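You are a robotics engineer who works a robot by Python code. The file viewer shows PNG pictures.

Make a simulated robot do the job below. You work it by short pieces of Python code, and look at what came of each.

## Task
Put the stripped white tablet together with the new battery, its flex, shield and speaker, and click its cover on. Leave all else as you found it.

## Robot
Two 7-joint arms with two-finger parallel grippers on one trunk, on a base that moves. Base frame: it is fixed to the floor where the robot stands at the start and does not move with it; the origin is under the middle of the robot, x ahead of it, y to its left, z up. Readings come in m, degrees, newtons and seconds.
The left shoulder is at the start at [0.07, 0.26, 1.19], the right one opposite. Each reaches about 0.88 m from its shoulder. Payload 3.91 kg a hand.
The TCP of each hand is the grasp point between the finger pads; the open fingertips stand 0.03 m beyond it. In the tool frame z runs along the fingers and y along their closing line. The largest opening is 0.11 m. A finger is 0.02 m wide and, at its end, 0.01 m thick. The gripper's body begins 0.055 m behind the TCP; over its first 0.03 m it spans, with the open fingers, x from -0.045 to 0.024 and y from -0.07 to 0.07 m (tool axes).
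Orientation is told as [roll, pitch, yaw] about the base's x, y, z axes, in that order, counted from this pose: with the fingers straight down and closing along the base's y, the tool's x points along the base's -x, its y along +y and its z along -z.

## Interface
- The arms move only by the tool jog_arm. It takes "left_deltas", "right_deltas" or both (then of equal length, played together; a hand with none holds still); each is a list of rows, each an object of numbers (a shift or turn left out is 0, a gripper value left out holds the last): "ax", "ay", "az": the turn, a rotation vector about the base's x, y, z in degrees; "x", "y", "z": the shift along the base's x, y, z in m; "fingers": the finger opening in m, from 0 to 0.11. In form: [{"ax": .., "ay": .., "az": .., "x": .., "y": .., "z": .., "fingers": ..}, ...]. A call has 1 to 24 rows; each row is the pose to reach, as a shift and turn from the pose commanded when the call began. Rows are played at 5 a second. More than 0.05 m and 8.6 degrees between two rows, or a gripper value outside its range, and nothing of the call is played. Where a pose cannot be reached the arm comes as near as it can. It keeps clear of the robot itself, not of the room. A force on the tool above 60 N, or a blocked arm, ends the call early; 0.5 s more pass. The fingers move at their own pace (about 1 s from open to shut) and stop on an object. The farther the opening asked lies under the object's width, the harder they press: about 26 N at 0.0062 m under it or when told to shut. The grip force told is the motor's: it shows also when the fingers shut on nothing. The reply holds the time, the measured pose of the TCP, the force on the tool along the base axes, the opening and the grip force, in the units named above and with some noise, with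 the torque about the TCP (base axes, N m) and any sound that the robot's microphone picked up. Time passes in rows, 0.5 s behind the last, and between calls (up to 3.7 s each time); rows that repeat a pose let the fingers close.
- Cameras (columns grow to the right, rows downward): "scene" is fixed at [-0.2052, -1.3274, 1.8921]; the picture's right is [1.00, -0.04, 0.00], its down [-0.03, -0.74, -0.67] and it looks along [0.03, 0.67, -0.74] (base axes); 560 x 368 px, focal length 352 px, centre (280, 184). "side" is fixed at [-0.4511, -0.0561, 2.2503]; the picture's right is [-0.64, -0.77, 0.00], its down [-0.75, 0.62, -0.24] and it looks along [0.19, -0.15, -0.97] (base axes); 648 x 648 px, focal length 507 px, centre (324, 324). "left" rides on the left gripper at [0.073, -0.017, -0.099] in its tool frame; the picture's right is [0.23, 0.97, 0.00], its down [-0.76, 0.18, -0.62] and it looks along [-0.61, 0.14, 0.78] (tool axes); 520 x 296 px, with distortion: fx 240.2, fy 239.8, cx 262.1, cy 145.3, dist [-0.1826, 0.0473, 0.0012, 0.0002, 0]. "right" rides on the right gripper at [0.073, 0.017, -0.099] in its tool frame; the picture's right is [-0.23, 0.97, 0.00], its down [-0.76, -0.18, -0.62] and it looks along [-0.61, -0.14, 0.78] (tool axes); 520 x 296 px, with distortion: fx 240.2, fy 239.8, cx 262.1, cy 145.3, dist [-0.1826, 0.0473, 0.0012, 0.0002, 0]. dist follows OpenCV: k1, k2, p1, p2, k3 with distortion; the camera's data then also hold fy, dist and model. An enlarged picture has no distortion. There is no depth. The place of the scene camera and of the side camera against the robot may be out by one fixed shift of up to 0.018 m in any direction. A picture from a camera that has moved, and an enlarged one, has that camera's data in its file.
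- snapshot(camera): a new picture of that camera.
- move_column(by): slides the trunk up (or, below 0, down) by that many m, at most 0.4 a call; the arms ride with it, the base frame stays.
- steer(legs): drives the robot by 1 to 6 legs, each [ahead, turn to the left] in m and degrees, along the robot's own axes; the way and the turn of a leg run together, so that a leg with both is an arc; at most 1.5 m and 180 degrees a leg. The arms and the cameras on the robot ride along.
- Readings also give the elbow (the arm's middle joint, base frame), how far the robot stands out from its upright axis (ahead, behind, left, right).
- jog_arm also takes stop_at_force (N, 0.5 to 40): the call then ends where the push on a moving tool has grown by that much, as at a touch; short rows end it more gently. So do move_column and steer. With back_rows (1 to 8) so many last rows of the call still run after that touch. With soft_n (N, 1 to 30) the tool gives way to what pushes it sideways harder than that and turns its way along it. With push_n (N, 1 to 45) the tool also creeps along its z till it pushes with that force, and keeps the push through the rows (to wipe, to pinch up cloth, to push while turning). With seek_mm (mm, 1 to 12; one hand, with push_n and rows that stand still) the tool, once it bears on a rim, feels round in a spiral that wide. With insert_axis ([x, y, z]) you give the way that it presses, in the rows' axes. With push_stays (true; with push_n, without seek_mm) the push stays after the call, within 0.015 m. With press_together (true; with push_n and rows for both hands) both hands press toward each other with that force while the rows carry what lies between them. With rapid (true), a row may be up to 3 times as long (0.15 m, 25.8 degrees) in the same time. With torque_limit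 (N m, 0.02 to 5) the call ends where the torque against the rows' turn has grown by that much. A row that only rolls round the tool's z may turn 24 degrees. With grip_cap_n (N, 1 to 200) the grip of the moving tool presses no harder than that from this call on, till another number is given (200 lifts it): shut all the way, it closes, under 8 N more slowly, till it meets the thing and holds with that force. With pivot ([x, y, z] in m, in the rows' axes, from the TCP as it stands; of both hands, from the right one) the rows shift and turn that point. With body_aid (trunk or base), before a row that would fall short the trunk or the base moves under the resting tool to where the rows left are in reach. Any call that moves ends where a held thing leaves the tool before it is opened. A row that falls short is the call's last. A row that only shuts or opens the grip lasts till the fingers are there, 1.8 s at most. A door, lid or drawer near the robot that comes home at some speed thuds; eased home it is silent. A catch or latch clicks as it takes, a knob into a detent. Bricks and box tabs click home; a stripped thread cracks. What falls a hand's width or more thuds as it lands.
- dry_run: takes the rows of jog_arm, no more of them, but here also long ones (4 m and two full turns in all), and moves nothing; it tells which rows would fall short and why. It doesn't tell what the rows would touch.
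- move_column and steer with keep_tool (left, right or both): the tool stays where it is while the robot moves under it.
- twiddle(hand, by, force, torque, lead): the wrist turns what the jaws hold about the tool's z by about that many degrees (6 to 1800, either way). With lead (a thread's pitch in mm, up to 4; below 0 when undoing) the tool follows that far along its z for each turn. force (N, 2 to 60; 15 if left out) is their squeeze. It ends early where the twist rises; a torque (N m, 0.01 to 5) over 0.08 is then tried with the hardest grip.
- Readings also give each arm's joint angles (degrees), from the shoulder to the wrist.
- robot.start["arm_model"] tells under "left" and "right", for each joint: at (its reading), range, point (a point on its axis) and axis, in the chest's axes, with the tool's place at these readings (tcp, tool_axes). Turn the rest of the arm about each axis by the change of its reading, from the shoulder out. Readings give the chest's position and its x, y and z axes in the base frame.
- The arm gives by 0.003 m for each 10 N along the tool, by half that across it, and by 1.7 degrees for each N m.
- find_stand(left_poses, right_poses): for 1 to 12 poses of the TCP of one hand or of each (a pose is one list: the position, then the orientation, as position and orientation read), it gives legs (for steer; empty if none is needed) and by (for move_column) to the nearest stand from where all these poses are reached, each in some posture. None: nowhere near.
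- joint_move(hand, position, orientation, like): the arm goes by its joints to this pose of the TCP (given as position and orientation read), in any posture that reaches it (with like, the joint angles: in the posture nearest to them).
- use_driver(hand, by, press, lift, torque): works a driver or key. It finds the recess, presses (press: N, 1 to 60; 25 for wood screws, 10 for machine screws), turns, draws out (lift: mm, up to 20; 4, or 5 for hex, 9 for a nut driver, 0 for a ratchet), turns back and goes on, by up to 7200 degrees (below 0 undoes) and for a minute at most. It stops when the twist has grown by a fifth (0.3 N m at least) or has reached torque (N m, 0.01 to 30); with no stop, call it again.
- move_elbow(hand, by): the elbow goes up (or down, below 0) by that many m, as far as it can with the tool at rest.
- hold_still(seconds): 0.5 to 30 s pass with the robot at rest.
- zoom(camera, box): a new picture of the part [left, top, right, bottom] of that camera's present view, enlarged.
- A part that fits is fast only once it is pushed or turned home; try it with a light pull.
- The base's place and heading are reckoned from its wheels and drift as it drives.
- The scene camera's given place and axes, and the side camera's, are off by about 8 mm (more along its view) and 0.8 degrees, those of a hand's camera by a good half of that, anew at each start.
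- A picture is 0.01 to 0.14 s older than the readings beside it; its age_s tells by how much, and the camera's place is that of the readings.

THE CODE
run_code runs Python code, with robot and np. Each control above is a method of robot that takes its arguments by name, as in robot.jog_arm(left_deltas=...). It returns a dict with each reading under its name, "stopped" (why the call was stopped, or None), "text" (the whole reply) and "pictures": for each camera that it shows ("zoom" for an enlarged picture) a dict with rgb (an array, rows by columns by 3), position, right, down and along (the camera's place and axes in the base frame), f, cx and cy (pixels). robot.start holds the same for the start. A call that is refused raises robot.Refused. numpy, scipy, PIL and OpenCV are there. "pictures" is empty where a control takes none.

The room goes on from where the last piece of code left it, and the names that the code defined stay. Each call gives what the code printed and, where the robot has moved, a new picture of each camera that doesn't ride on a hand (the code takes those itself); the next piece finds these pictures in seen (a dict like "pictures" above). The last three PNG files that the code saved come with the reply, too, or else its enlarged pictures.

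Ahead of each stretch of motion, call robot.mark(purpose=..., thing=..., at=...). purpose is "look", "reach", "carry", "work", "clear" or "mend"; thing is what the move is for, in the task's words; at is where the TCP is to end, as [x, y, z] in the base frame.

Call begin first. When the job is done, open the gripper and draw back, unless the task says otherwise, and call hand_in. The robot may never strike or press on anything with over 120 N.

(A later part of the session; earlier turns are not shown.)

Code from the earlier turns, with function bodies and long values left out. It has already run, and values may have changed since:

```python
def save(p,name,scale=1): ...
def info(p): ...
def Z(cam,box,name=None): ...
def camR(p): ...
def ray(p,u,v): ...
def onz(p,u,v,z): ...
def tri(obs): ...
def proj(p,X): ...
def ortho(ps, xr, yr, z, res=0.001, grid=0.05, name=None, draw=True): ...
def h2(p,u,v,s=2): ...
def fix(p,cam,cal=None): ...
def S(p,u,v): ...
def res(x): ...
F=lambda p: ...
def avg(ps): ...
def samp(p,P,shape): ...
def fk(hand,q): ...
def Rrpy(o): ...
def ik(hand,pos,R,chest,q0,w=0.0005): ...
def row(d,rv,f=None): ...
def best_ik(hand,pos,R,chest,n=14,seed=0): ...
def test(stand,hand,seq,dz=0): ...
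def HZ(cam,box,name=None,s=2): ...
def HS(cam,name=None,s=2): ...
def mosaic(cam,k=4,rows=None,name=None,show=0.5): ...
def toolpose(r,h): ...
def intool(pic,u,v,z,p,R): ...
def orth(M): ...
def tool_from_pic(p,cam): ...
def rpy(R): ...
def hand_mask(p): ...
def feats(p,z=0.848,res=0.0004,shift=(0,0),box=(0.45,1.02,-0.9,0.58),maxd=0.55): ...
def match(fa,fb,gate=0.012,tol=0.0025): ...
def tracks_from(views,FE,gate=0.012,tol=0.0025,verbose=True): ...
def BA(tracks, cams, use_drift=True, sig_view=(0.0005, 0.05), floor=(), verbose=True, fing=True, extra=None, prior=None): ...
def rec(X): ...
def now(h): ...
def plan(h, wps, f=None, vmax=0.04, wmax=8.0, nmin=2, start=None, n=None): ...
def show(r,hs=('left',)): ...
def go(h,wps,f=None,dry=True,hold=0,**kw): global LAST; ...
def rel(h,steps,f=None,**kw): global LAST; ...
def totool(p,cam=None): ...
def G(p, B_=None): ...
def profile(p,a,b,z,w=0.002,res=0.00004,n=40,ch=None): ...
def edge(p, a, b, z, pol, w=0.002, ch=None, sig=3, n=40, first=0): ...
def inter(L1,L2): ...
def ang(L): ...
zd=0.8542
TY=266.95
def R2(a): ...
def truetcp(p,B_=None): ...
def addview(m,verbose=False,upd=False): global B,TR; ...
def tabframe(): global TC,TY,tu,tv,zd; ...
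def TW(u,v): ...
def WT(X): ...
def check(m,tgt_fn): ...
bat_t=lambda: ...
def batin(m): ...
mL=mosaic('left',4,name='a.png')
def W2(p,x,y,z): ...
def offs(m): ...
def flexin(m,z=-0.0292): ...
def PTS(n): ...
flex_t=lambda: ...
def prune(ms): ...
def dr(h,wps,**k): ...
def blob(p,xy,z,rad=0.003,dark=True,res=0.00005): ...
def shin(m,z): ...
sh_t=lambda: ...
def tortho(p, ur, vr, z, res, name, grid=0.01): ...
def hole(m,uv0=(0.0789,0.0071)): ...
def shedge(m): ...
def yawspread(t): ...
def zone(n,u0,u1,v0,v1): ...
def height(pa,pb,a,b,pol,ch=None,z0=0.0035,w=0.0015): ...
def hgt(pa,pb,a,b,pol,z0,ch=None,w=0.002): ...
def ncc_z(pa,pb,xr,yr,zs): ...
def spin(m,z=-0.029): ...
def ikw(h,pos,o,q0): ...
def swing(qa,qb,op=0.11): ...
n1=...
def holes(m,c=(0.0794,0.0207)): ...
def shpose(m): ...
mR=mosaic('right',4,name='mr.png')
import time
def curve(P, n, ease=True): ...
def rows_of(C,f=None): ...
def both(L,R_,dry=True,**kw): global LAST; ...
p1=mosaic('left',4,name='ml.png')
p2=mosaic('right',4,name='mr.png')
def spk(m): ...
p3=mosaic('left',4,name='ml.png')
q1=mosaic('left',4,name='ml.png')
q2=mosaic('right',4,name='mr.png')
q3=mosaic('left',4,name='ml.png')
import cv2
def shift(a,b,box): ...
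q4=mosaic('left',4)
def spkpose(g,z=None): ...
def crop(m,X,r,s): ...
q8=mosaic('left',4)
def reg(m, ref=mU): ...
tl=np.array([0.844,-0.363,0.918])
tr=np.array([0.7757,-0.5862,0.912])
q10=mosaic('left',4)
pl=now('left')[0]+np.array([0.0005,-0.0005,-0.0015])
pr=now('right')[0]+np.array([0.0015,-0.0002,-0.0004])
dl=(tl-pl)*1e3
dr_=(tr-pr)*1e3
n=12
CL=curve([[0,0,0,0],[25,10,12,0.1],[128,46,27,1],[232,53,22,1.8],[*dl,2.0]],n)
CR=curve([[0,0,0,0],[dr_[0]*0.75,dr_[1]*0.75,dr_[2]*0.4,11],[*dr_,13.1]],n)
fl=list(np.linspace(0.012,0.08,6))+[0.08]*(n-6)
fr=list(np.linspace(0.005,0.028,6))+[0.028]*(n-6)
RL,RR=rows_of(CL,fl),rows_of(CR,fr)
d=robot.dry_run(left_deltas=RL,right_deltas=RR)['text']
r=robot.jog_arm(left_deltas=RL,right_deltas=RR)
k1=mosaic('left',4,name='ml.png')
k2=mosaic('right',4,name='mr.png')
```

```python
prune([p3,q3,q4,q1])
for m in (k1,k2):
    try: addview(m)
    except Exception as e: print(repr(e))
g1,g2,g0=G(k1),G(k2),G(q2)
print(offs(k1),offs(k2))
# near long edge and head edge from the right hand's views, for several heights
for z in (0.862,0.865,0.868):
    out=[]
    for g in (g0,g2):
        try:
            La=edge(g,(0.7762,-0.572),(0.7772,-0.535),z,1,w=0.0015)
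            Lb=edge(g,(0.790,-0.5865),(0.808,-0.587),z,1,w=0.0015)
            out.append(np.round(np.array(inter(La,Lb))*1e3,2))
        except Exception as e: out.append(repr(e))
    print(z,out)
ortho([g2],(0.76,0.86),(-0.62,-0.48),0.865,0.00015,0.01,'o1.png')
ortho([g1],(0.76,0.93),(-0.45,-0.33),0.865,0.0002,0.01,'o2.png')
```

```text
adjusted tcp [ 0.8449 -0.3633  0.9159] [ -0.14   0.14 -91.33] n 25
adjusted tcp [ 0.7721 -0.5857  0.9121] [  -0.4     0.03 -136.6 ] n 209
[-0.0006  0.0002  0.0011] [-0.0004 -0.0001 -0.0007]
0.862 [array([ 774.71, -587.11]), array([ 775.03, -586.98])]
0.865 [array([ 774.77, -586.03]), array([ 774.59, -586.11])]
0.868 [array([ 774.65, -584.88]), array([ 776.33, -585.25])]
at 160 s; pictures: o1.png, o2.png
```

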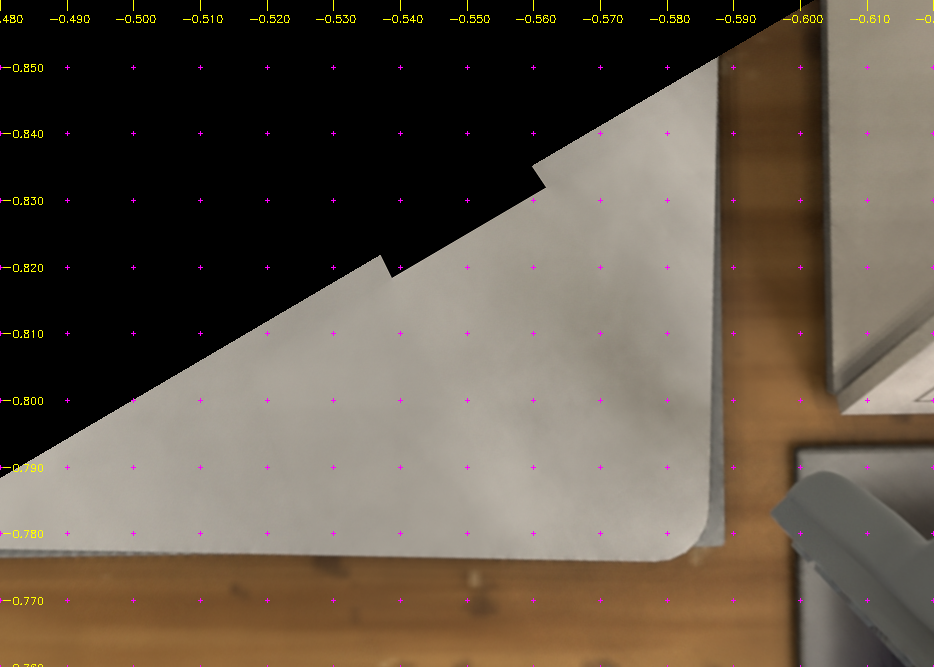

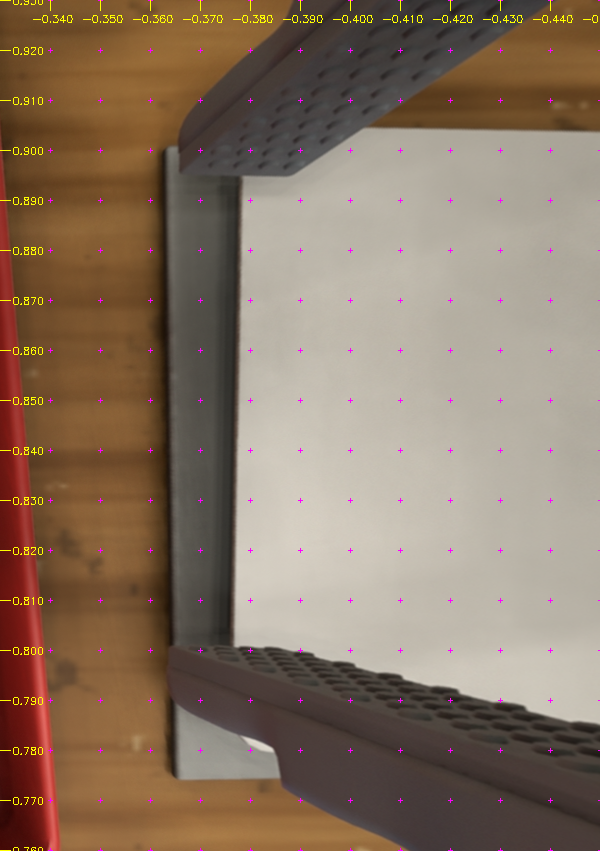

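```python
robot.mark(purpose='reach',thing='cover',at=[0.842,-0.3645,0.8895])
CL=curve([[0,0,0,0],[-1.5,-0.5,-10,0],[-2,-0.7,-26.5,0]],6)
CR=curve([[0,0,0,0],[2.3,0,-8,0.2],[3,0,-22.5,0.3]],6)
r=robot.jog_arm(left_deltas=rows_of(CL),right_deltas=rows_of(CR),stop_at_force=5); LAST=r
show(r,('left','right'))
k3=mosaic('left',4,name='ml.png'); k4=mosaic('right',4,name='mr.png')
for m in (k3,k4):
    try: addview(m)
    except Exception as e: print(repr(e))
```

```text
t 162.0 stopped None
left cam-tcp [ 0.8415 -0.3632  0.8917] [ -0.02   0.25 -91.16] F [-0.3, -0.5, 0.2] T [-0.03, 0.03, 0.0] open 0.0804 grip 0.0 q [97.6, -10.3, -123.9, 55.1, -64.2, 25.7, 66.6]
right cam-tcp [ 0.775  -0.5856  0.8895] [  -0.06    0.18 -136.04] F [-0.4, 0.6, -0.3] T [-0.02, -0.04, 0.0] open 0.0281 grip 0.0 q [106.0, 21.7, -128.6, 98.4, -55.8, 10.2, -58.0]
["left joints allow a turn about the tool's z of: [260.0, -120.0]", "right joints allow a turn about the tool's z of: [230.0, -120.0]", 'chest position: [0.2321, -0.389, 1.1984]']
adjusted tcp [ 0.8422 -0.3644  0.8904] [  0.01   0.17 -91.22] n 49
adjusted tcp [ 0.7758 -0.5865  0.8894] [  -0.08    0.27 -136.12] n 190
at 162 s; pictures: scene, side, ml.png, mr.png
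```

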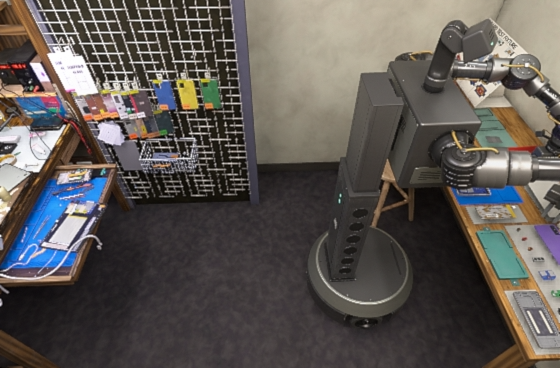

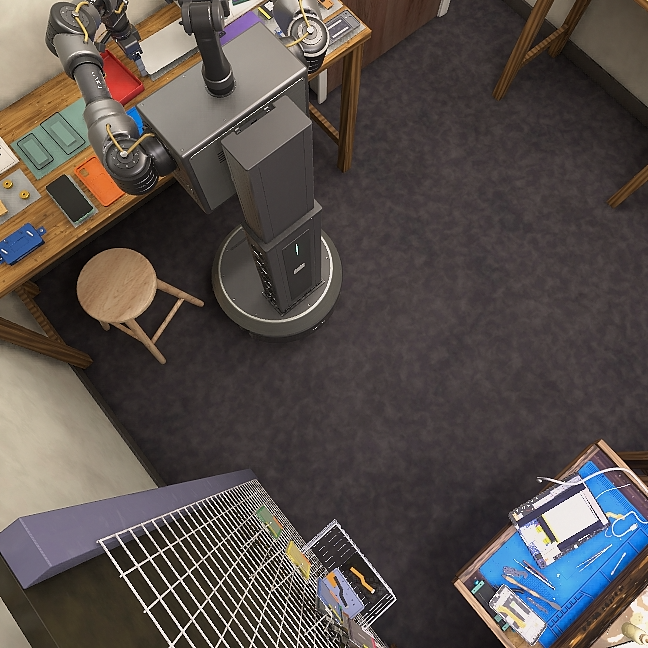

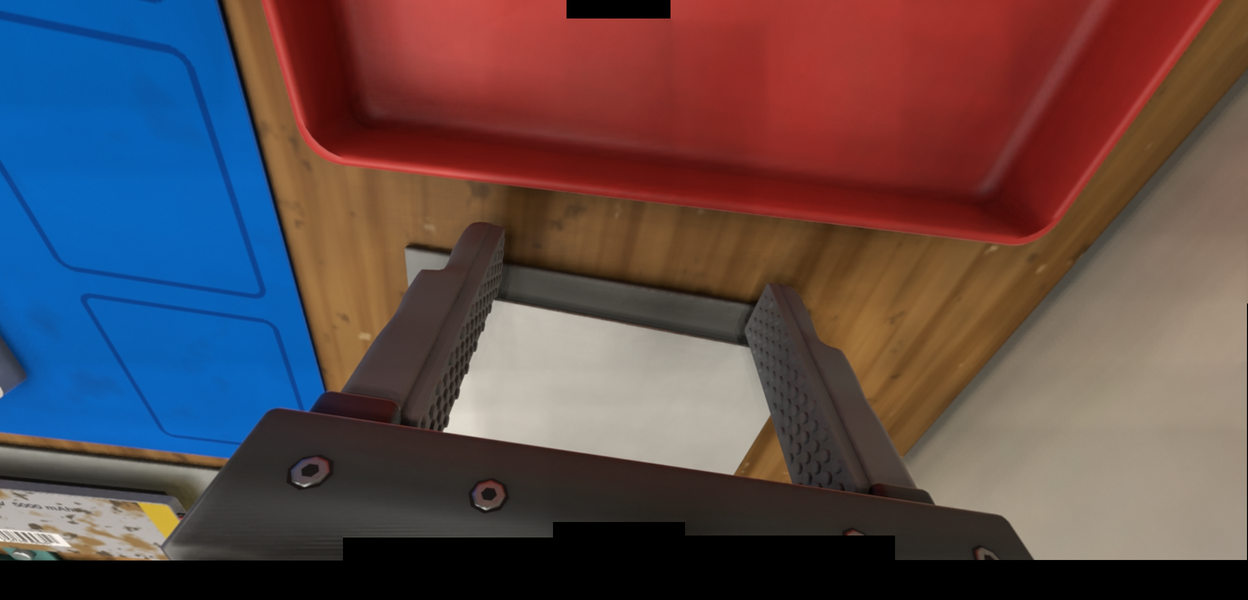

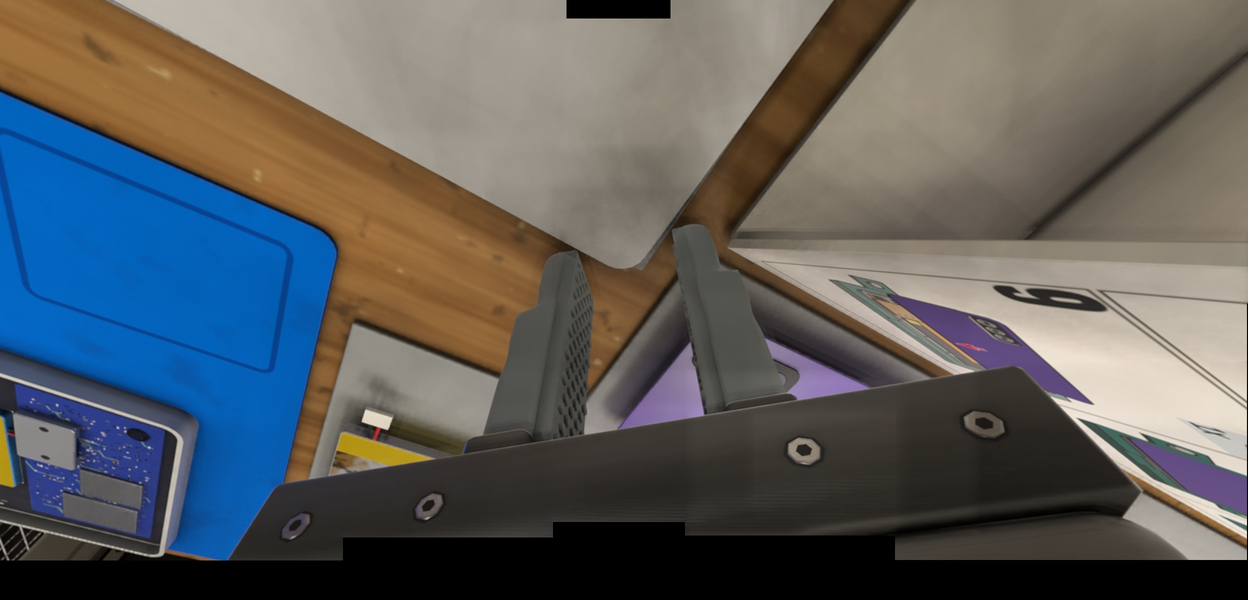

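```python
def prof_edge(g,a,b,z,w=0.003,pol=1,n=30,res=2e-5,thr=None):
    # strongest step across the segment a-b on the plane z; returns offsets (m, to the left of a->b) along it
    a=np.array(a);b=np.array(b);t=(b-a)/np.linalg.norm(b-a);nn=np.array([-t[1],t[0]])
    s=np.arange(-w,w,res);im=g['rgb'].astype(np.float32).mean(2)
    out=[]
    for f_ in np.linspace(0,1,n):
        P=a+f_*(b-a)+s[:,None]*nn
        X=np.c_[P,np.full(len(s),z)]-np.array(g['position'])
        zc=X@np.array(g['along']);u_=g['cx']+g['f']*(X@np.array(g['right']))/zc;v_=g['cy']+g['f']*(X@np.array(g['down']))/zc
        val=cv2.remap(im,(u_-0.5).astype(np.float32)[None],(v_-0.5).astype(np.float32)[None],cv2.INTER_LINEAR)[0]
        from scipy.ndimage import gaussian_filter1d as gf
        d=gf(val,6,order=1)*pol;i=np.argmax(d[10:-10])+10
        out.append(P[i])
    return np.array(out)
for z in (0.863,0.865,0.867):
    o=[prof_edge(G(m),(0.815,-0.377),(0.875,-0.378),z,pol=-1) for m in (k1,k3)]
    o2=[prof_edge(G(m),(0.7765,-0.555),(0.7775,-0.52),z,pol=-1) for m in (q2,k2,k4)]
    print(z,[round(np.median(x[:,1])*1e3,2) for x in o],[round(np.median(x[:,0])*1e3,2) for x in o2])
ortho([G(k4)],(0.76,0.82),(-0.62,-0.54),0.865,0.0001,0.01,'o1.png')
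```

```text
0.863 [np.float64(-378.66), np.float64(-378.92)] [np.float64(776.39), np.float64(775.75), np.float64(775.57)]
0.865 [np.float64(-377.45), np.float64(-377.43)] [np.float64(776.64), np.float64(776.56), np.float64(776.57)]
0.867 [np.float64(-376.21), np.float64(-375.97)] [np.float64(776.89), np.float64(777.38), np.float64(777.57)]
at 162 s; pictures: o1.png
```

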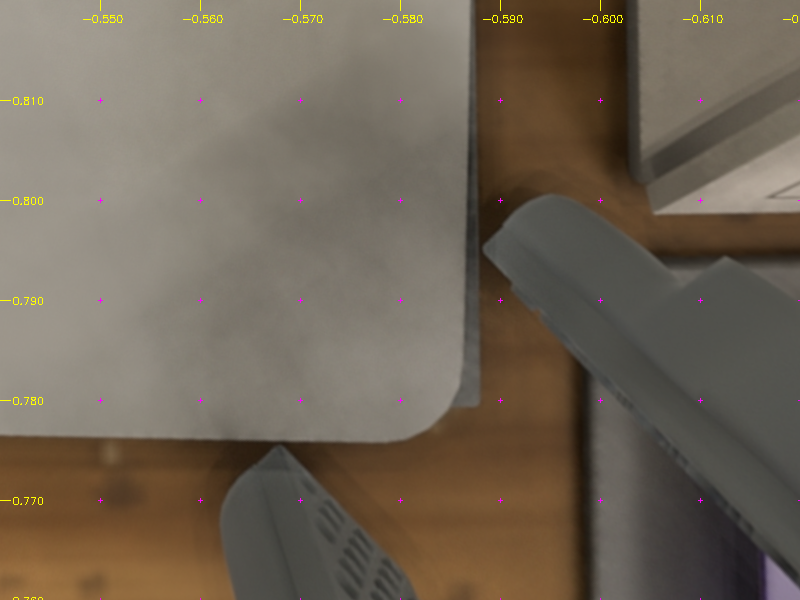

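```python
robot.mark(purpose='reach',thing='cover',at=[0.842,-0.368,0.8895])
RL=rows_of(np.array([[0,-0.8,-0.8,0],[0,-1.2,-1.0,0]]+[[0,-1.2,-1.0,0]]*3))
RR=rows_of(np.array([[1.6,0.8,0,0],[2.4,1.2,0,0]]+[[2.4,1.2,0,0]]*3))
r=robot.jog_arm(left_deltas=RL,right_deltas=RR,push_n=10,press_together=True); LAST=r
show(r,('left','right')); print(r['text'][-700:])
k5=mosaic('left',4,name='ml.png'); k6=mosaic('right',4,name='mr.png')
```

```text
t 163.2 stopped None
left cam-tcp [ 0.8418 -0.3667  0.891 ] [  0.1    0.9  -90.72] F [2.4, 11.3, 2.4] T [0.23, -0.04, 0.16] open 0.0803 grip 0.9 q [97.4, -11.4, -124.3, 53.8, -64.8, 25.9, 66.8]
right cam-tcp [ 0.7788 -0.5823  0.8888] [   0.43   -0.42 -136.67] F [-2.8, -10.1, 0.4] T [-0.23, 0.06, -0.17] open 0.029 grip 3.1 q [105.8, 20.5, -128.4, 97.1, -56.5, 10.8, -57.5]
["left joints allow a turn about the tool's z of: [260.0, -120.0]", "right joints allow a turn about the tool's z of: [240.0, -120.0]", 'chest position: [0.2317, -0.3889, 1.1984]']
0.8907]
right_orientation: [0.3, -0.5, -136.6]
right_force: [-2.8, -10.1, 0.4]
right_mean force: [-3.19, -11.26, 0.26]
right_ft_torque: [-0.23, 0.06, -0.17]
right_opening: 0.029
right_grasp_force: 3.1
right_joint angles: [105.8, 20.5, -128.4, 97.1, -56.5, 10.8, -57.5]
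right_elbow: [0.6642, -0.7491, 1.2789]
left joints allow a turn about the tool's z of: [260.0, -120.0]
right joints allow a turn about the tool's z of: [240.0, -120.0]
trunk travel left (down, up): [-0.709, 0.231]
robot x, y, heading: [0.2347, -0.3875, 1.2]
stands out: [0.666, 0.284, 0.327, 0.448]
chest position: [0.2317, -0.3889, 1.1984]
chest axes: [[0.9998, 0.0212, 0.0002], [-0.0212, 0.9998, 0.0001], [-0.0002, -0.0001, 1.0]]
at 163 s; pictures: scene, side, ml.png, mr.png
```

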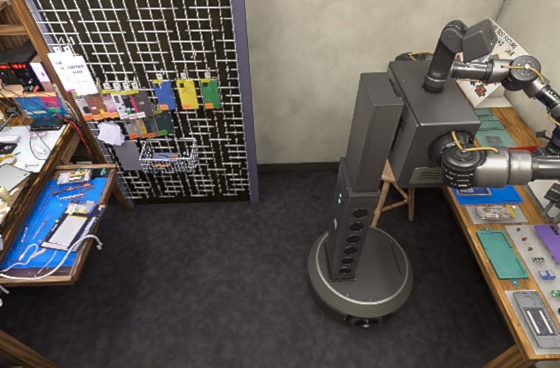

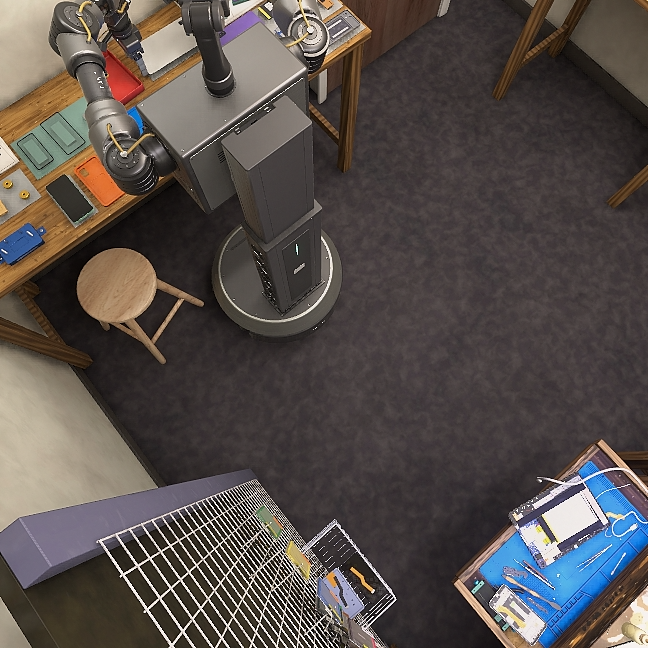

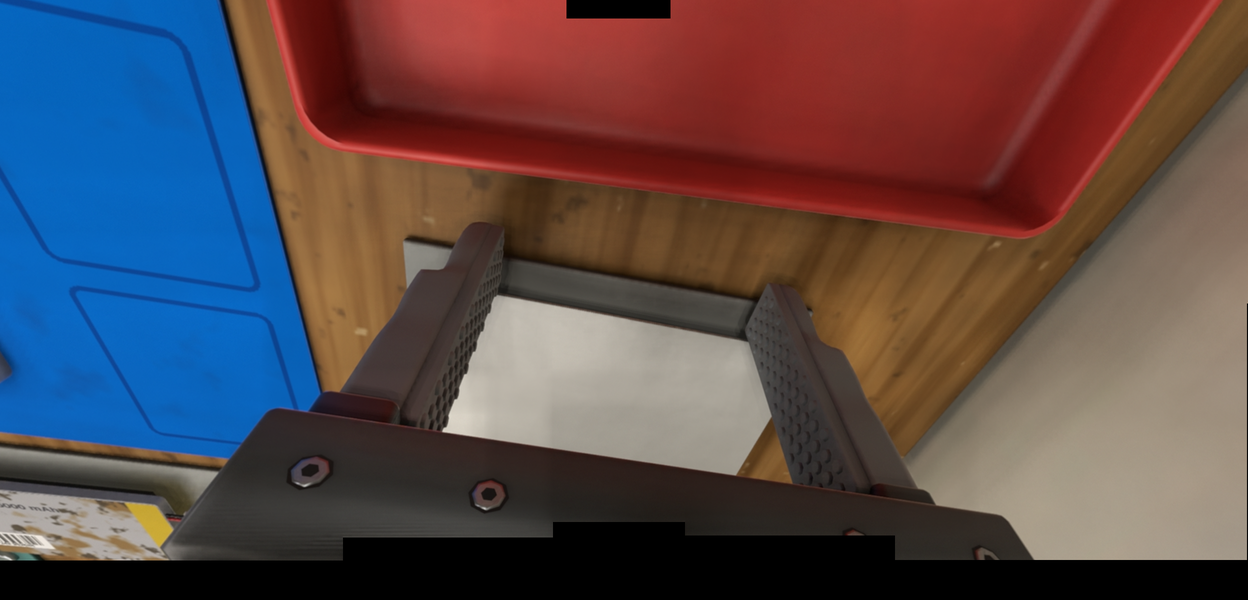

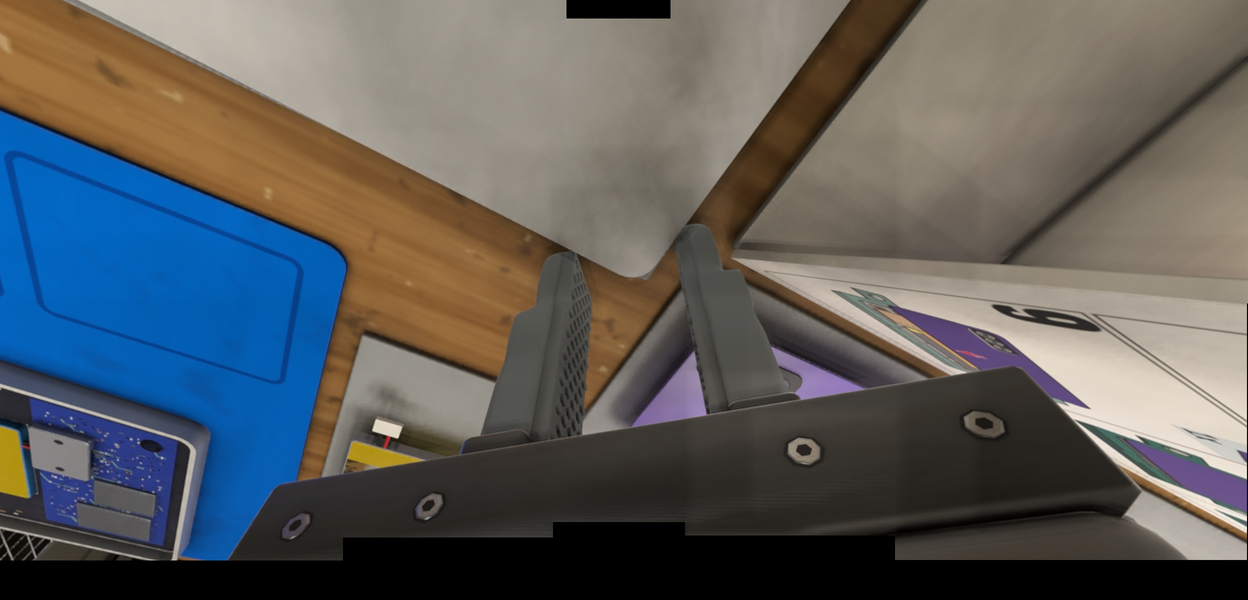

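```python
robot.mark(purpose='carry',thing='cover',at=[0.566,-0.246,0.886])
C=np.array([[0,0,2,0],[0,0,7,0],[-1,0,14,0],[-3,0,22,0],[-6,0,28,0],[-9,0,31,0]],float)
r=robot.jog_arm(left_deltas=rows_of(C),right_deltas=rows_of(C),push_n=10,press_together=True); LAST=r
show(r,('left','right'))
k7=mosaic('left',4,name='ml.png'); k8=mosaic('right',4,name='mr.png')
```

```text
t 164.9 stopped None
left cam-tcp [ 0.8328 -0.3668  0.9208] [  0.14   1.   -90.71] F [2.6, 9.9, -0.2] T [0.23, -0.08, 0.25] open 0.0803 grip 0.5 q [100.8, -9.4, -121.0, 59.2, -67.2, 25.0, 68.9]
right cam-tcp [ 0.7698 -0.5829  0.9183] [   0.32   -0.44 -136.73] F [-4.0, -9.6, 0.1] T [-0.23, 0.06, -0.19] open 0.0289 grip 2.4 q [109.2, 21.8, -126.9, 100.8, -58.6, 12.3, -55.7]
["left joints allow a turn about the tool's z of: [260.0, -110.0]", "right joints allow a turn about the tool's z of: [230.0, -120.0]", 'chest position: [0.2322, -0.3889, 1.1984]']
at 165 s; pictures: scene, side, ml.png, mr.png
```

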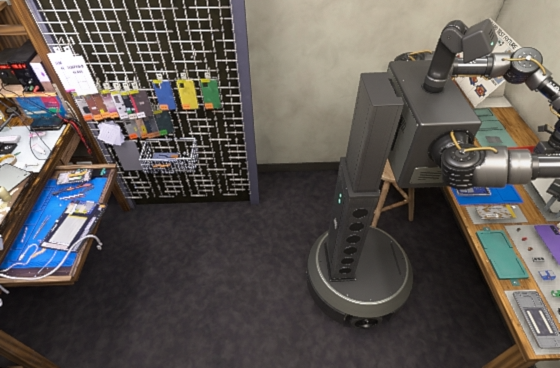

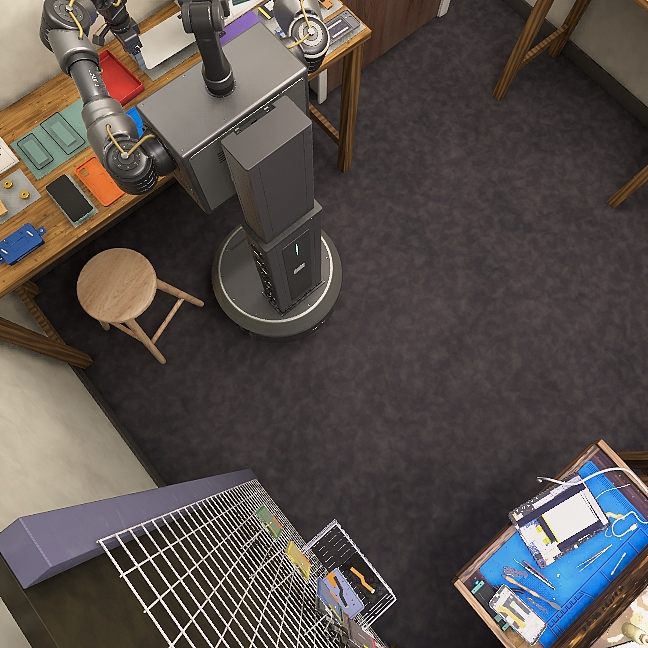

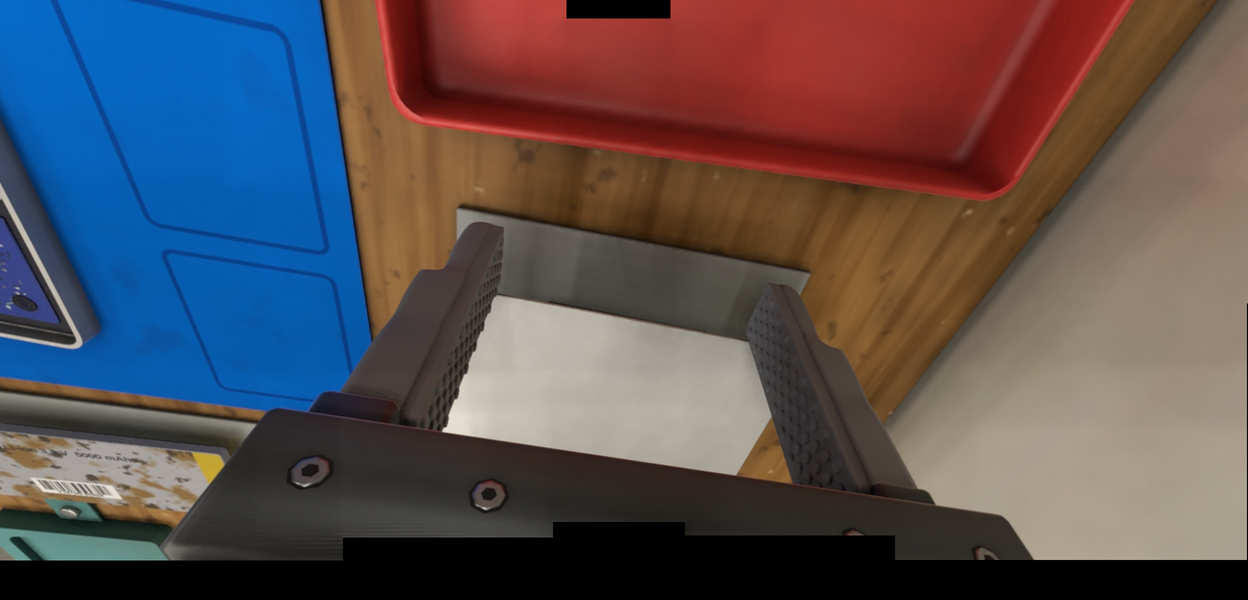

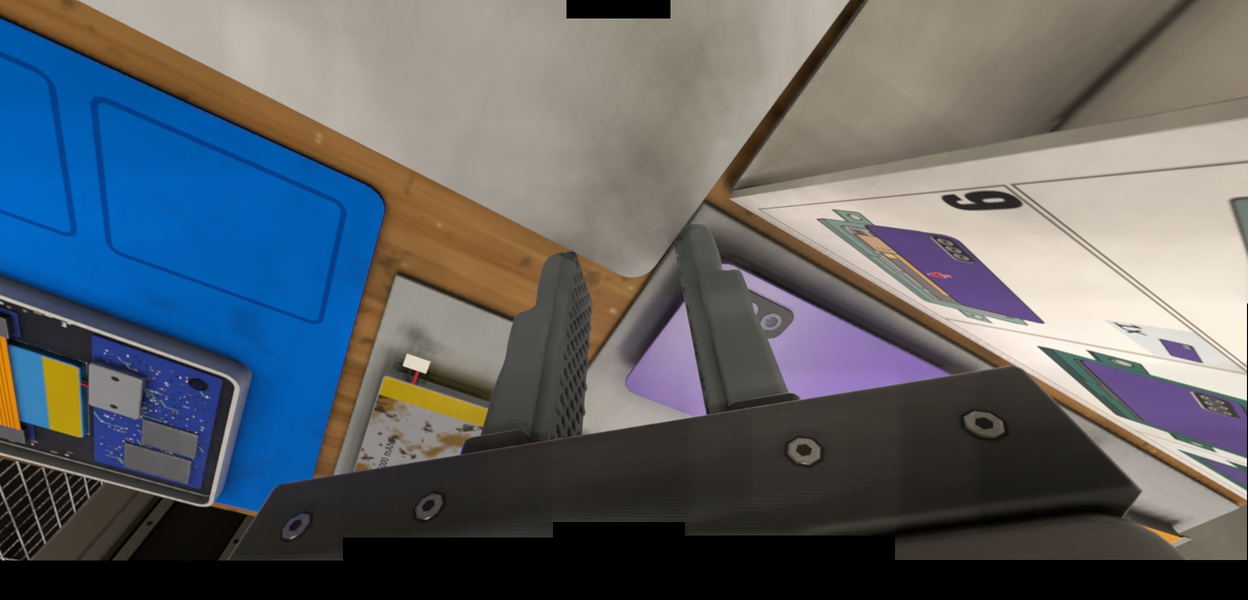

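```python
print(TW(0.128,-0.0625),TW(-0.0825,0))
for b in (0,0.10,0.15):
    C=curve([[0,0,0,0],[-275+b*1e3,122,-25,0]],10)
    print(b,robot.dry_run(left_deltas=rows_of(C),right_deltas=rows_of(C))['text'][:500])
```

```text
[ 0.492  -0.4632] [ 0.566  -0.2564]
0 every row is in reach
0.1 every row is in reach
0.15 every row is in reach
at 165 s; pictures: scene, side
```

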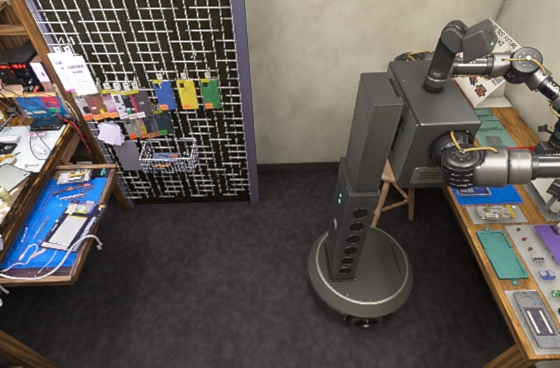

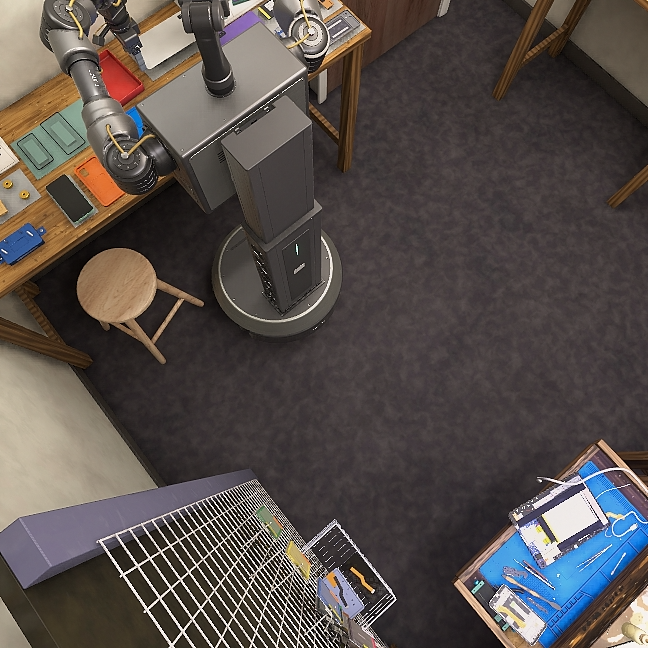

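```python
for ex in ((-20,0,-10),(-20,20,-10),(-35,0,0),(-20,-20,-10),(0,0,30)):
    C=curve([[0,0,0,0],[-275,122,-25,0],[-275+ex[0],122+ex[1],-25+ex[2],0]],14)
    print(ex,robot.dry_run(left_deltas=rows_of(C),right_deltas=rows_of(C))['text'][:300])
print([ (j['range']) for j in robot.start['arm_model']['right']['joints']] if 'joints' in robot.start['arm_model']['right'] else robot.start['arm_model']['right'])
try:
    print(ikw('right',np.array([0.495,-0.46,0.886]),(0,0,222),np.array(LAST['right_joint angles'])))
    print(ikw('left',np.array([0.566,-0.246,0.886]),(0,0,267),np.array(LAST['left_joint angles'])))
except Exception as e: print(repr(e))
```

```text
(-20, 0, -10) right hand would fall short: row 14 (row 14: the arm would meet the robot's body; short by 0.005 m and 0.0 degrees; the last pose is in reach with the trunk moved by 0.05 m; with body_aid the robot looks for a place from which the rows are in reach)
(-20, 20, -10) every row is in reach
(-35, 0, 0) right hand would fall short: row 13, 14 (row 13: the arm would meet the robot's body; short by 0.014 m and 0.0 degrees; the last pose is in reach with the trunk moved by 0.05 m; with body_aid the robot looks for a place from which the rows are in reach)
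(-20, -20, -10) right hand would fall short: row 13, 14 (row 13: the arm would meet the robot's body; short by 0.005 m and 0.0 degrees; the last pose is in reach with the trunk moved by 0.05 m; with body_aid the robot looks for a place from which the rows are in reach)
(0, 0, 30) right hand would fall short: row 14 (row 14: the arm would meet the robot's body; short by 0.009 m and 0.0 degrees; the last pose is in reach with the trunk moved by 0.05 m; with body_aid the robot looks for a place from which the rows are in reach)
{'at': [-34.52, 131.51, 16.83, 119.65, -52.16, 17.13, 144.43], 'range': [[-66.0, 170.0], [-23.0, 147.0], [-147.0, 147.0], [2.0, 144.0], [-84.0, 84.0], [-115.0, 115.0], [-172.0, 172.0]], 'point': [[0.0698, -0.1875, 0.0001], [0.0698, -0.2599, 0.0001], [0.1124, -0.3449, 0.0622], [0.2402, -0.5372, 0.1956], [0.405, -0.4298, 0.0687], [0.4236, -0.4431, -0.0054], [0.4236, -0.4431, -0.0604]], 'axis': [[0.0, -1.0, 0.0002], [-0.824, 0.0001, 0.5666], [0.3755, -0.7487, 0.5463], [0.1675, 0.6345, 0.7545], [0.7772, -0.5558, 0.2949], [0.5817, 0.8134, -0.0001], [0.0002, -0.0003, -1.0]], 'slides': [False, False, False, False, False, False, False], 'tcp': [0.4237, -0.4432, -0.1954], 'tool_axes': [[-1.0, 0.0, -0.0002], [0.0, 1.0, -0.0003], [0.0002, -0.0003, -1.0]]}
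(array([ 106.1073,   -8.9816, -121.3525,  142.8379,  -55.7891,  -15.212 ,   11.8045]), np.float64(0.0008549979588394687), np.float64(0.00037440301670083704))
(array([ 103.7422,   11.2818, -121.4963,  136.8911,  -60.1225,  -10.5109,  114.7925]), np.float64(0.0007245194829261264), np.float64(0.0002856506799209333))
at 165 s; pictures: scene, side
```

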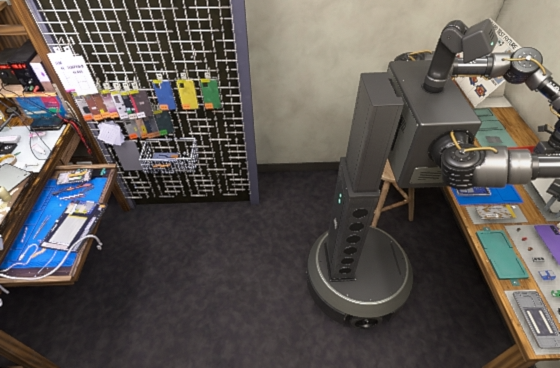

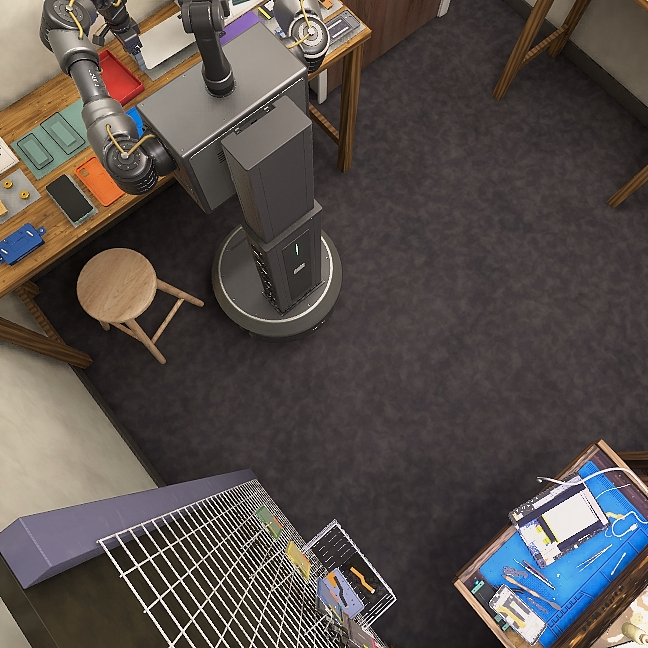

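```python
robot.mark(purpose='carry',thing='cover',at=[0.566,-0.246,0.886])
r=robot.steer(legs=[[-0.12,0]]); LAST=r
show(r,('left','right')); print(r['robot x, y, heading'])
k9=mosaic('left',4,name='ml.png'); k10=mosaic('right',4,name='mr.png')
```

```text
t 166.5 stopped None
left cam-tcp [ 0.7109 -0.3685  0.9213] [  0.13   0.91 -90.74] F [1.9, 8.5, 0.7] T [0.2, -0.06, 0.17] open 0.0806 grip 0.0 q [100.8, -9.3, -120.9, 59.4, -67.2, 25.0, 68.9]
right cam-tcp [ 0.6499 -0.5844  0.9194] [   0.27   -0.78 -136.76] F [-2.7, -9.2, -0.7] T [-0.3, 0.07, -0.19] open 0.0289 grip 2.6 q [109.3, 21.7, -126.9, 100.7, -58.8, 12.7, -55.7]
['chest position: [0.1115, -0.3884, 1.1978]']
[0.1121, -0.3902, 1.2]
at 167 s; pictures: scene, side, ml.png, mr.png
```

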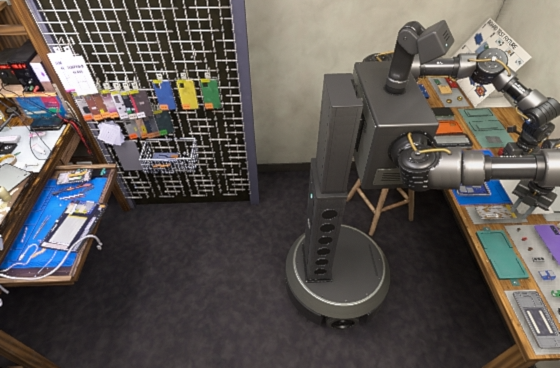

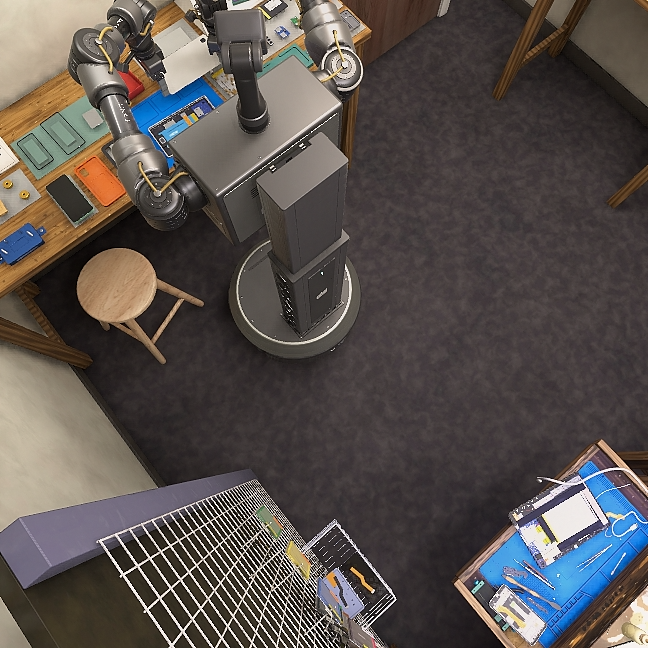

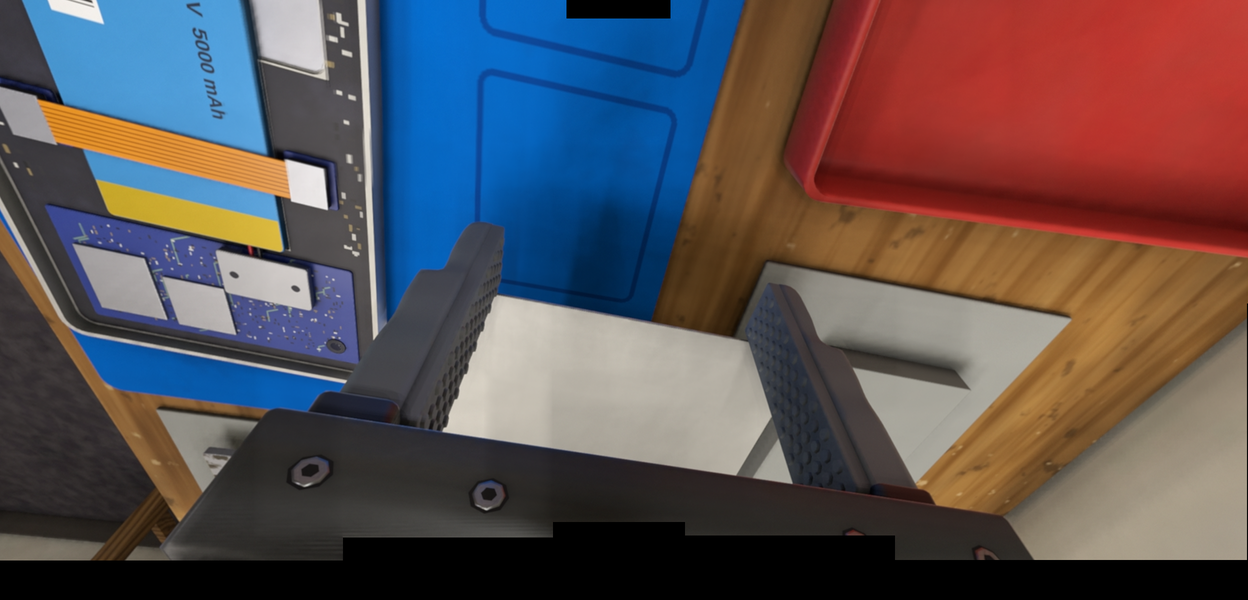

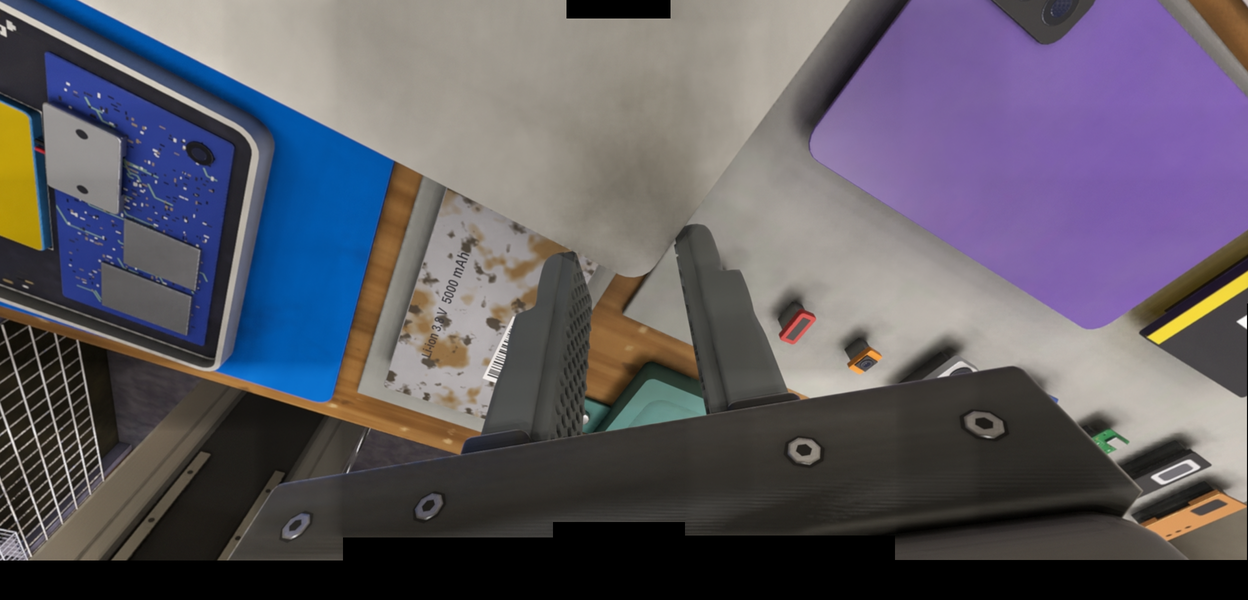

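```python
t0=time.time()
prune([k1,k2,k3,k4])
for m in (k5,k6,k9,k10):
    try: addview(m)
    except Exception as e: print(repr(e))
tabframe()
print(time.time()-t0,[offs(m) for m in (k5,k6,k9,k10)])
HL=truetcp(k5)[0][2]-0.865; HR=truetcp(k6)[0][2]-0.865; print(HL,HR)
def fitl(P):
    c=P.mean(0);k=np.ones(len(P),bool)
    for it in range(4):
        c=P[k].mean(0);d=np.linalg.svd(P[k]-c)[2][0];e=(P-c)@np.array([-d[1],d[0]])
        k=np.abs(e)<=max(2.0*np.median(np.abs(e)),3e-5)
    return c,d,np.std(e[k])
def xl(A,B_):
    t=np.linalg.solve(np.array([A[1],-B_[1]]).T,B_[0]-A[0]);return A[0]+t[0]*A[1]
def handxy(T,Rm,a,b):
    hx=-Rm[:2,0];hy=Rm[:2,1]
    return T[:2]+a*hx+b*hy
def cov(mL,mR_,gL=None,gR=None,pols=(-1,1,-1,1)):
    out={}
    if mL is not None:
        g=gL or G(mL);T,Rm=truetcp(mL) ;z=T[2]-HL
        A=fitl(prof_edge(g,handxy(T,Rm,0.0105,-0.034),handxy(T,Rm,0.0105,0.036),z,w=0.002,pol=-1))
        out['foot']=A;out['zL']=z
        print('foot edge: at hand centre u,v',np.round(np.array(WT(A[0]))*1e3,2),'yaw vs tablet',round((np.degrees(np.arctan2(A[1][1],A[1][0]))-(TY-270)+90)%180-90,2),'rms',round(A[2]*1e3,3),'top over deck',round((z-zd)*1e3,1))
    if mR_ is not None:
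        g=gR or G(mR_);T,Rm=truetcp(mR_);z=T[2]-HR
        s=np.sqrt(0.5);ap=0.0045
        N=fitl(prof_edge(g,handxy(T,Rm,ap-0.032*s,-0.032*s),handxy(T,Rm,ap-0.10*s,-0.10*s),z,w=0.002,pol=-1))
        H=fitl(prof_edge(g,handxy(T,Rm,ap-0.032*s,0.032*s),handxy(T,Rm,ap-0.07*s,0.07*s),z,w=0.002,pol=1))
        X=xl(N,H);out['apex']=X;out['zR']=z
        print('apex u,v',np.round(np.array(WT(X))*1e3,2),'yaw near',round((np.degrees(np.arctan2(N[1][1],N[1][0]))-TY+90)%180-90,2),'head',round((np.degrees(np.arctan2(H[1][1],H[1][0]))-(TY-270)+90)%180-90,2),'rms',round(N[2]*1e3,3),round(H[2]*1e3,3),'top over deck',round((z-zd)*1e3,1), 'apex in hand',np.round((X-T[:2])@np.array([-Rm[:2,0],Rm[:2,1]]).T*1e3,2))
    return out
c0=cov(k5,k6); c1=cov(k9,k10)
```

```text
adjusted tcp [ 0.842  -0.3674  0.89  ] [  0.13   0.86 -90.74] n 23
adjusted tcp [ 0.7788 -0.5825  0.8895] [   0.33   -0.4  -136.67] n 131
adjusted tcp [ 0.7129 -0.3706  0.9195] [  0.14   0.74 -90.72] n 290
adjusted tcp [ 0.6497 -0.5859  0.9196] [   0.16   -0.64 -136.71] n 359
tablet [ 0.5616 -0.3388] 266.84 0.8532
105.00230669975281 [array([-0.0003,  0.0004,  0.0011]), array([ 0.0001,  0.0002, -0.0006]), array([0.001 , 0.0007, 0.0012]), array([-0.0003,  0.0014,  0.0002])]
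0.024865503995139426 0.02439741510060167
foot edge: at hand centre u,v [ 22.74 284.71] yaw vs tablet 2.52 rms 0.031 top over deck 11.8
apex u,v [235.76 229.38] yaw near 2.45 head 2.41 rms 0.013 0.01 top over deck 11.8 apex in hand [3.85 2.41]
foot edge: at hand centre u,v [ 33.23 154.27] yaw vs tablet 2.57 rms 0.367 top over deck 41.3
apex u,v [246.   100.77] yaw near 2.49 head 2.37 rms 0.015 0.012 top over deck 42.0 apex in hand [3.67 2.23]
at 167 s; pictures: none, as the robot has not moved
```

```python
def rimedge(m,a,b,pol,z):
    P=prof_edge(G(m),TW(*a),TW(*b),z,w=0.0015,pol=pol)
    U=np.array([WT(p) for p in P])*1e3
    k=0 if abs(a[0]-b[0])<1e-6 else 1
    c,d,e=fitl(U/1e3)
    return round(c[k]*1e3,2), round(np.degrees(np.arctan(d[k]/d[1-k])),2), round(e*1e3,3)
for dz in (0.0048,0.0054,0.006):
    z=zd+dz;print('z',dz)
    print(' head',[rimedge(m,(0.128,-0.045),(0.128,0.045),p,z) for m,p in ((k9,1),(k10,1),(mR,1),(q2,1))])
    print(' foot',[rimedge(m,(-0.0825,0.025),(-0.0825,0.05),p,z) for m,p in ((p1,-1),(p2,-1),(q2,-1),(mR,-1))])
    print(' near',[rimedge(m,(0.05,-0.0625),(0.115,-0.0625),p,z) for m,p in ((k10,1),(q8,1),(mL,1),(n1,1))])
    print(' far',[rimedge(m,(0.0,0.0625),(0.055,0.0625),p,z) for m,p in ((k9,-1),(q8,-1),(mR,-1),(p2,-1))])
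```

```text
z 0.0048
 head [(np.float64(128.31), np.float64(0.09), np.float64(0.045)), (np.float64(127.31), np.float64(0.03), np.float64(0.014)), (np.float64(127.82), np.float64(0.01), np.float64(0.014)), (np.float64(127.48), np.float64(0.05), np.float64(0.033))]
 foot [(np.float64(-82.62), np.float64(-0.08), np.float64(0.015)), (np.float64(-83.4), np.float64(0.06), np.float64(0.034)), (np.float64(-83.42), np.float64(0.02), np.float64(0.015)), (np.float64(-83.4), np.float64(0.13), np.float64(0.014))]
 near [(np.float64(-63.52), np.float64(0.15), np.float64(0.027)), (np.float64(-62.97), np.float64(-0.1), np.float64(0.01)), (np.float64(-62.83), np.float64(0.04), np.float64(0.012)), (np.float64(-63.11), np.float64(0.01), np.float64(0.06))]
 far [(np.float64(62.62), np.float64(-0.8), np.float64(0.116)), (np.float64(62.93), np.float64(-0.03), np.float64(0.013)), (np.float64(62.51), np.float64(-0.07), np.float64(0.007)), (np.float64(62.36), np.float64(-0.02), np.float64(0.015))]
z 0.0054
 head [(np.float64(127.65), np.float64(0.06), np.float64(0.03)), (np.float64(127.57), np.float64(0.02), np.float64(0.011)), (np.float64(127.54), np.float64(0.0), np.float64(0.011)), (np.float64(127.55), np.float64(0.06), np.float64(0.022))]
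 foot [(np.float64(-82.88), np.float64(-0.05), np.float64(0.012)), (np.float64(-82.76), np.float64(0.33), np.float64(0.036)), (np.float64(-82.74), np.float64(0.12), np.float64(0.016)), (np.float64(-82.77), np.float64(0.05), np.float64(0.015))]
 near [(np.float64(-62.7), np.float64(0.08), np.float64(0.024)), (np.float64(-62.69), np.float64(-0.08), np.float64(0.012)), (np.float64(-62.6), np.float64(0.03), np.float64(0.013)), (np.float64(-62.72), np.float64(-0.02), np.float64(0.07))]
 far [(np.float64(62.88), np.float64(-0.82), np.float64(0.113)), (np.float64(62.63), np.float64(-0.04), np.float64(0.014)), (np.float64(62.62), np.float64(-0.05), np.float64(0.008)), (np.float64(62.72), np.float64(-0.03), np.float64(0.014))]
z 0.006
 head [(np.float64(126.93), np.float64(0.08), np.float64(0.032)), (np.float64(127.82), np.float64(0.03), np.float64(0.013)), (np.float64(127.25), np.float64(0.01), np.float64(0.015)), (np.float64(127.65), np.float64(0.02), np.float64(0.016))]
 foot [(np.float64(-83.15), np.float64(-0.06), np.float64(0.013)), (np.float64(-82.07), np.float64(0.35), np.float64(0.024)), (np.float64(-82.07), np.float64(0.04), np.float64(0.014)), (np.float64(-82.15), np.float64(0.15), np.float64(0.012))]
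 near [(np.float64(-61.81), np.float64(0.09), np.float64(0.054)), (np.float64(-62.41), np.float64(-0.1), np.float64(0.013)), (np.float64(-62.35), np.float64(0.05), np.float64(0.012)), (np.float64(-62.33), np.float64(-0.03), np.float64(0.064))]
 far [(np.float64(63.13), np.float64(-0.81), np.float64(0.113)), (np.float64(62.34), np.float64(-0.02), np.float64(0.012)), (np.float64(62.73), np.float64(-0.05), np.float64(0.009)), (np.float64(63.06), np.float64(-0.03), np.float64(0.012))]
at 167 s; pictures: none, as the robot has not moved
```

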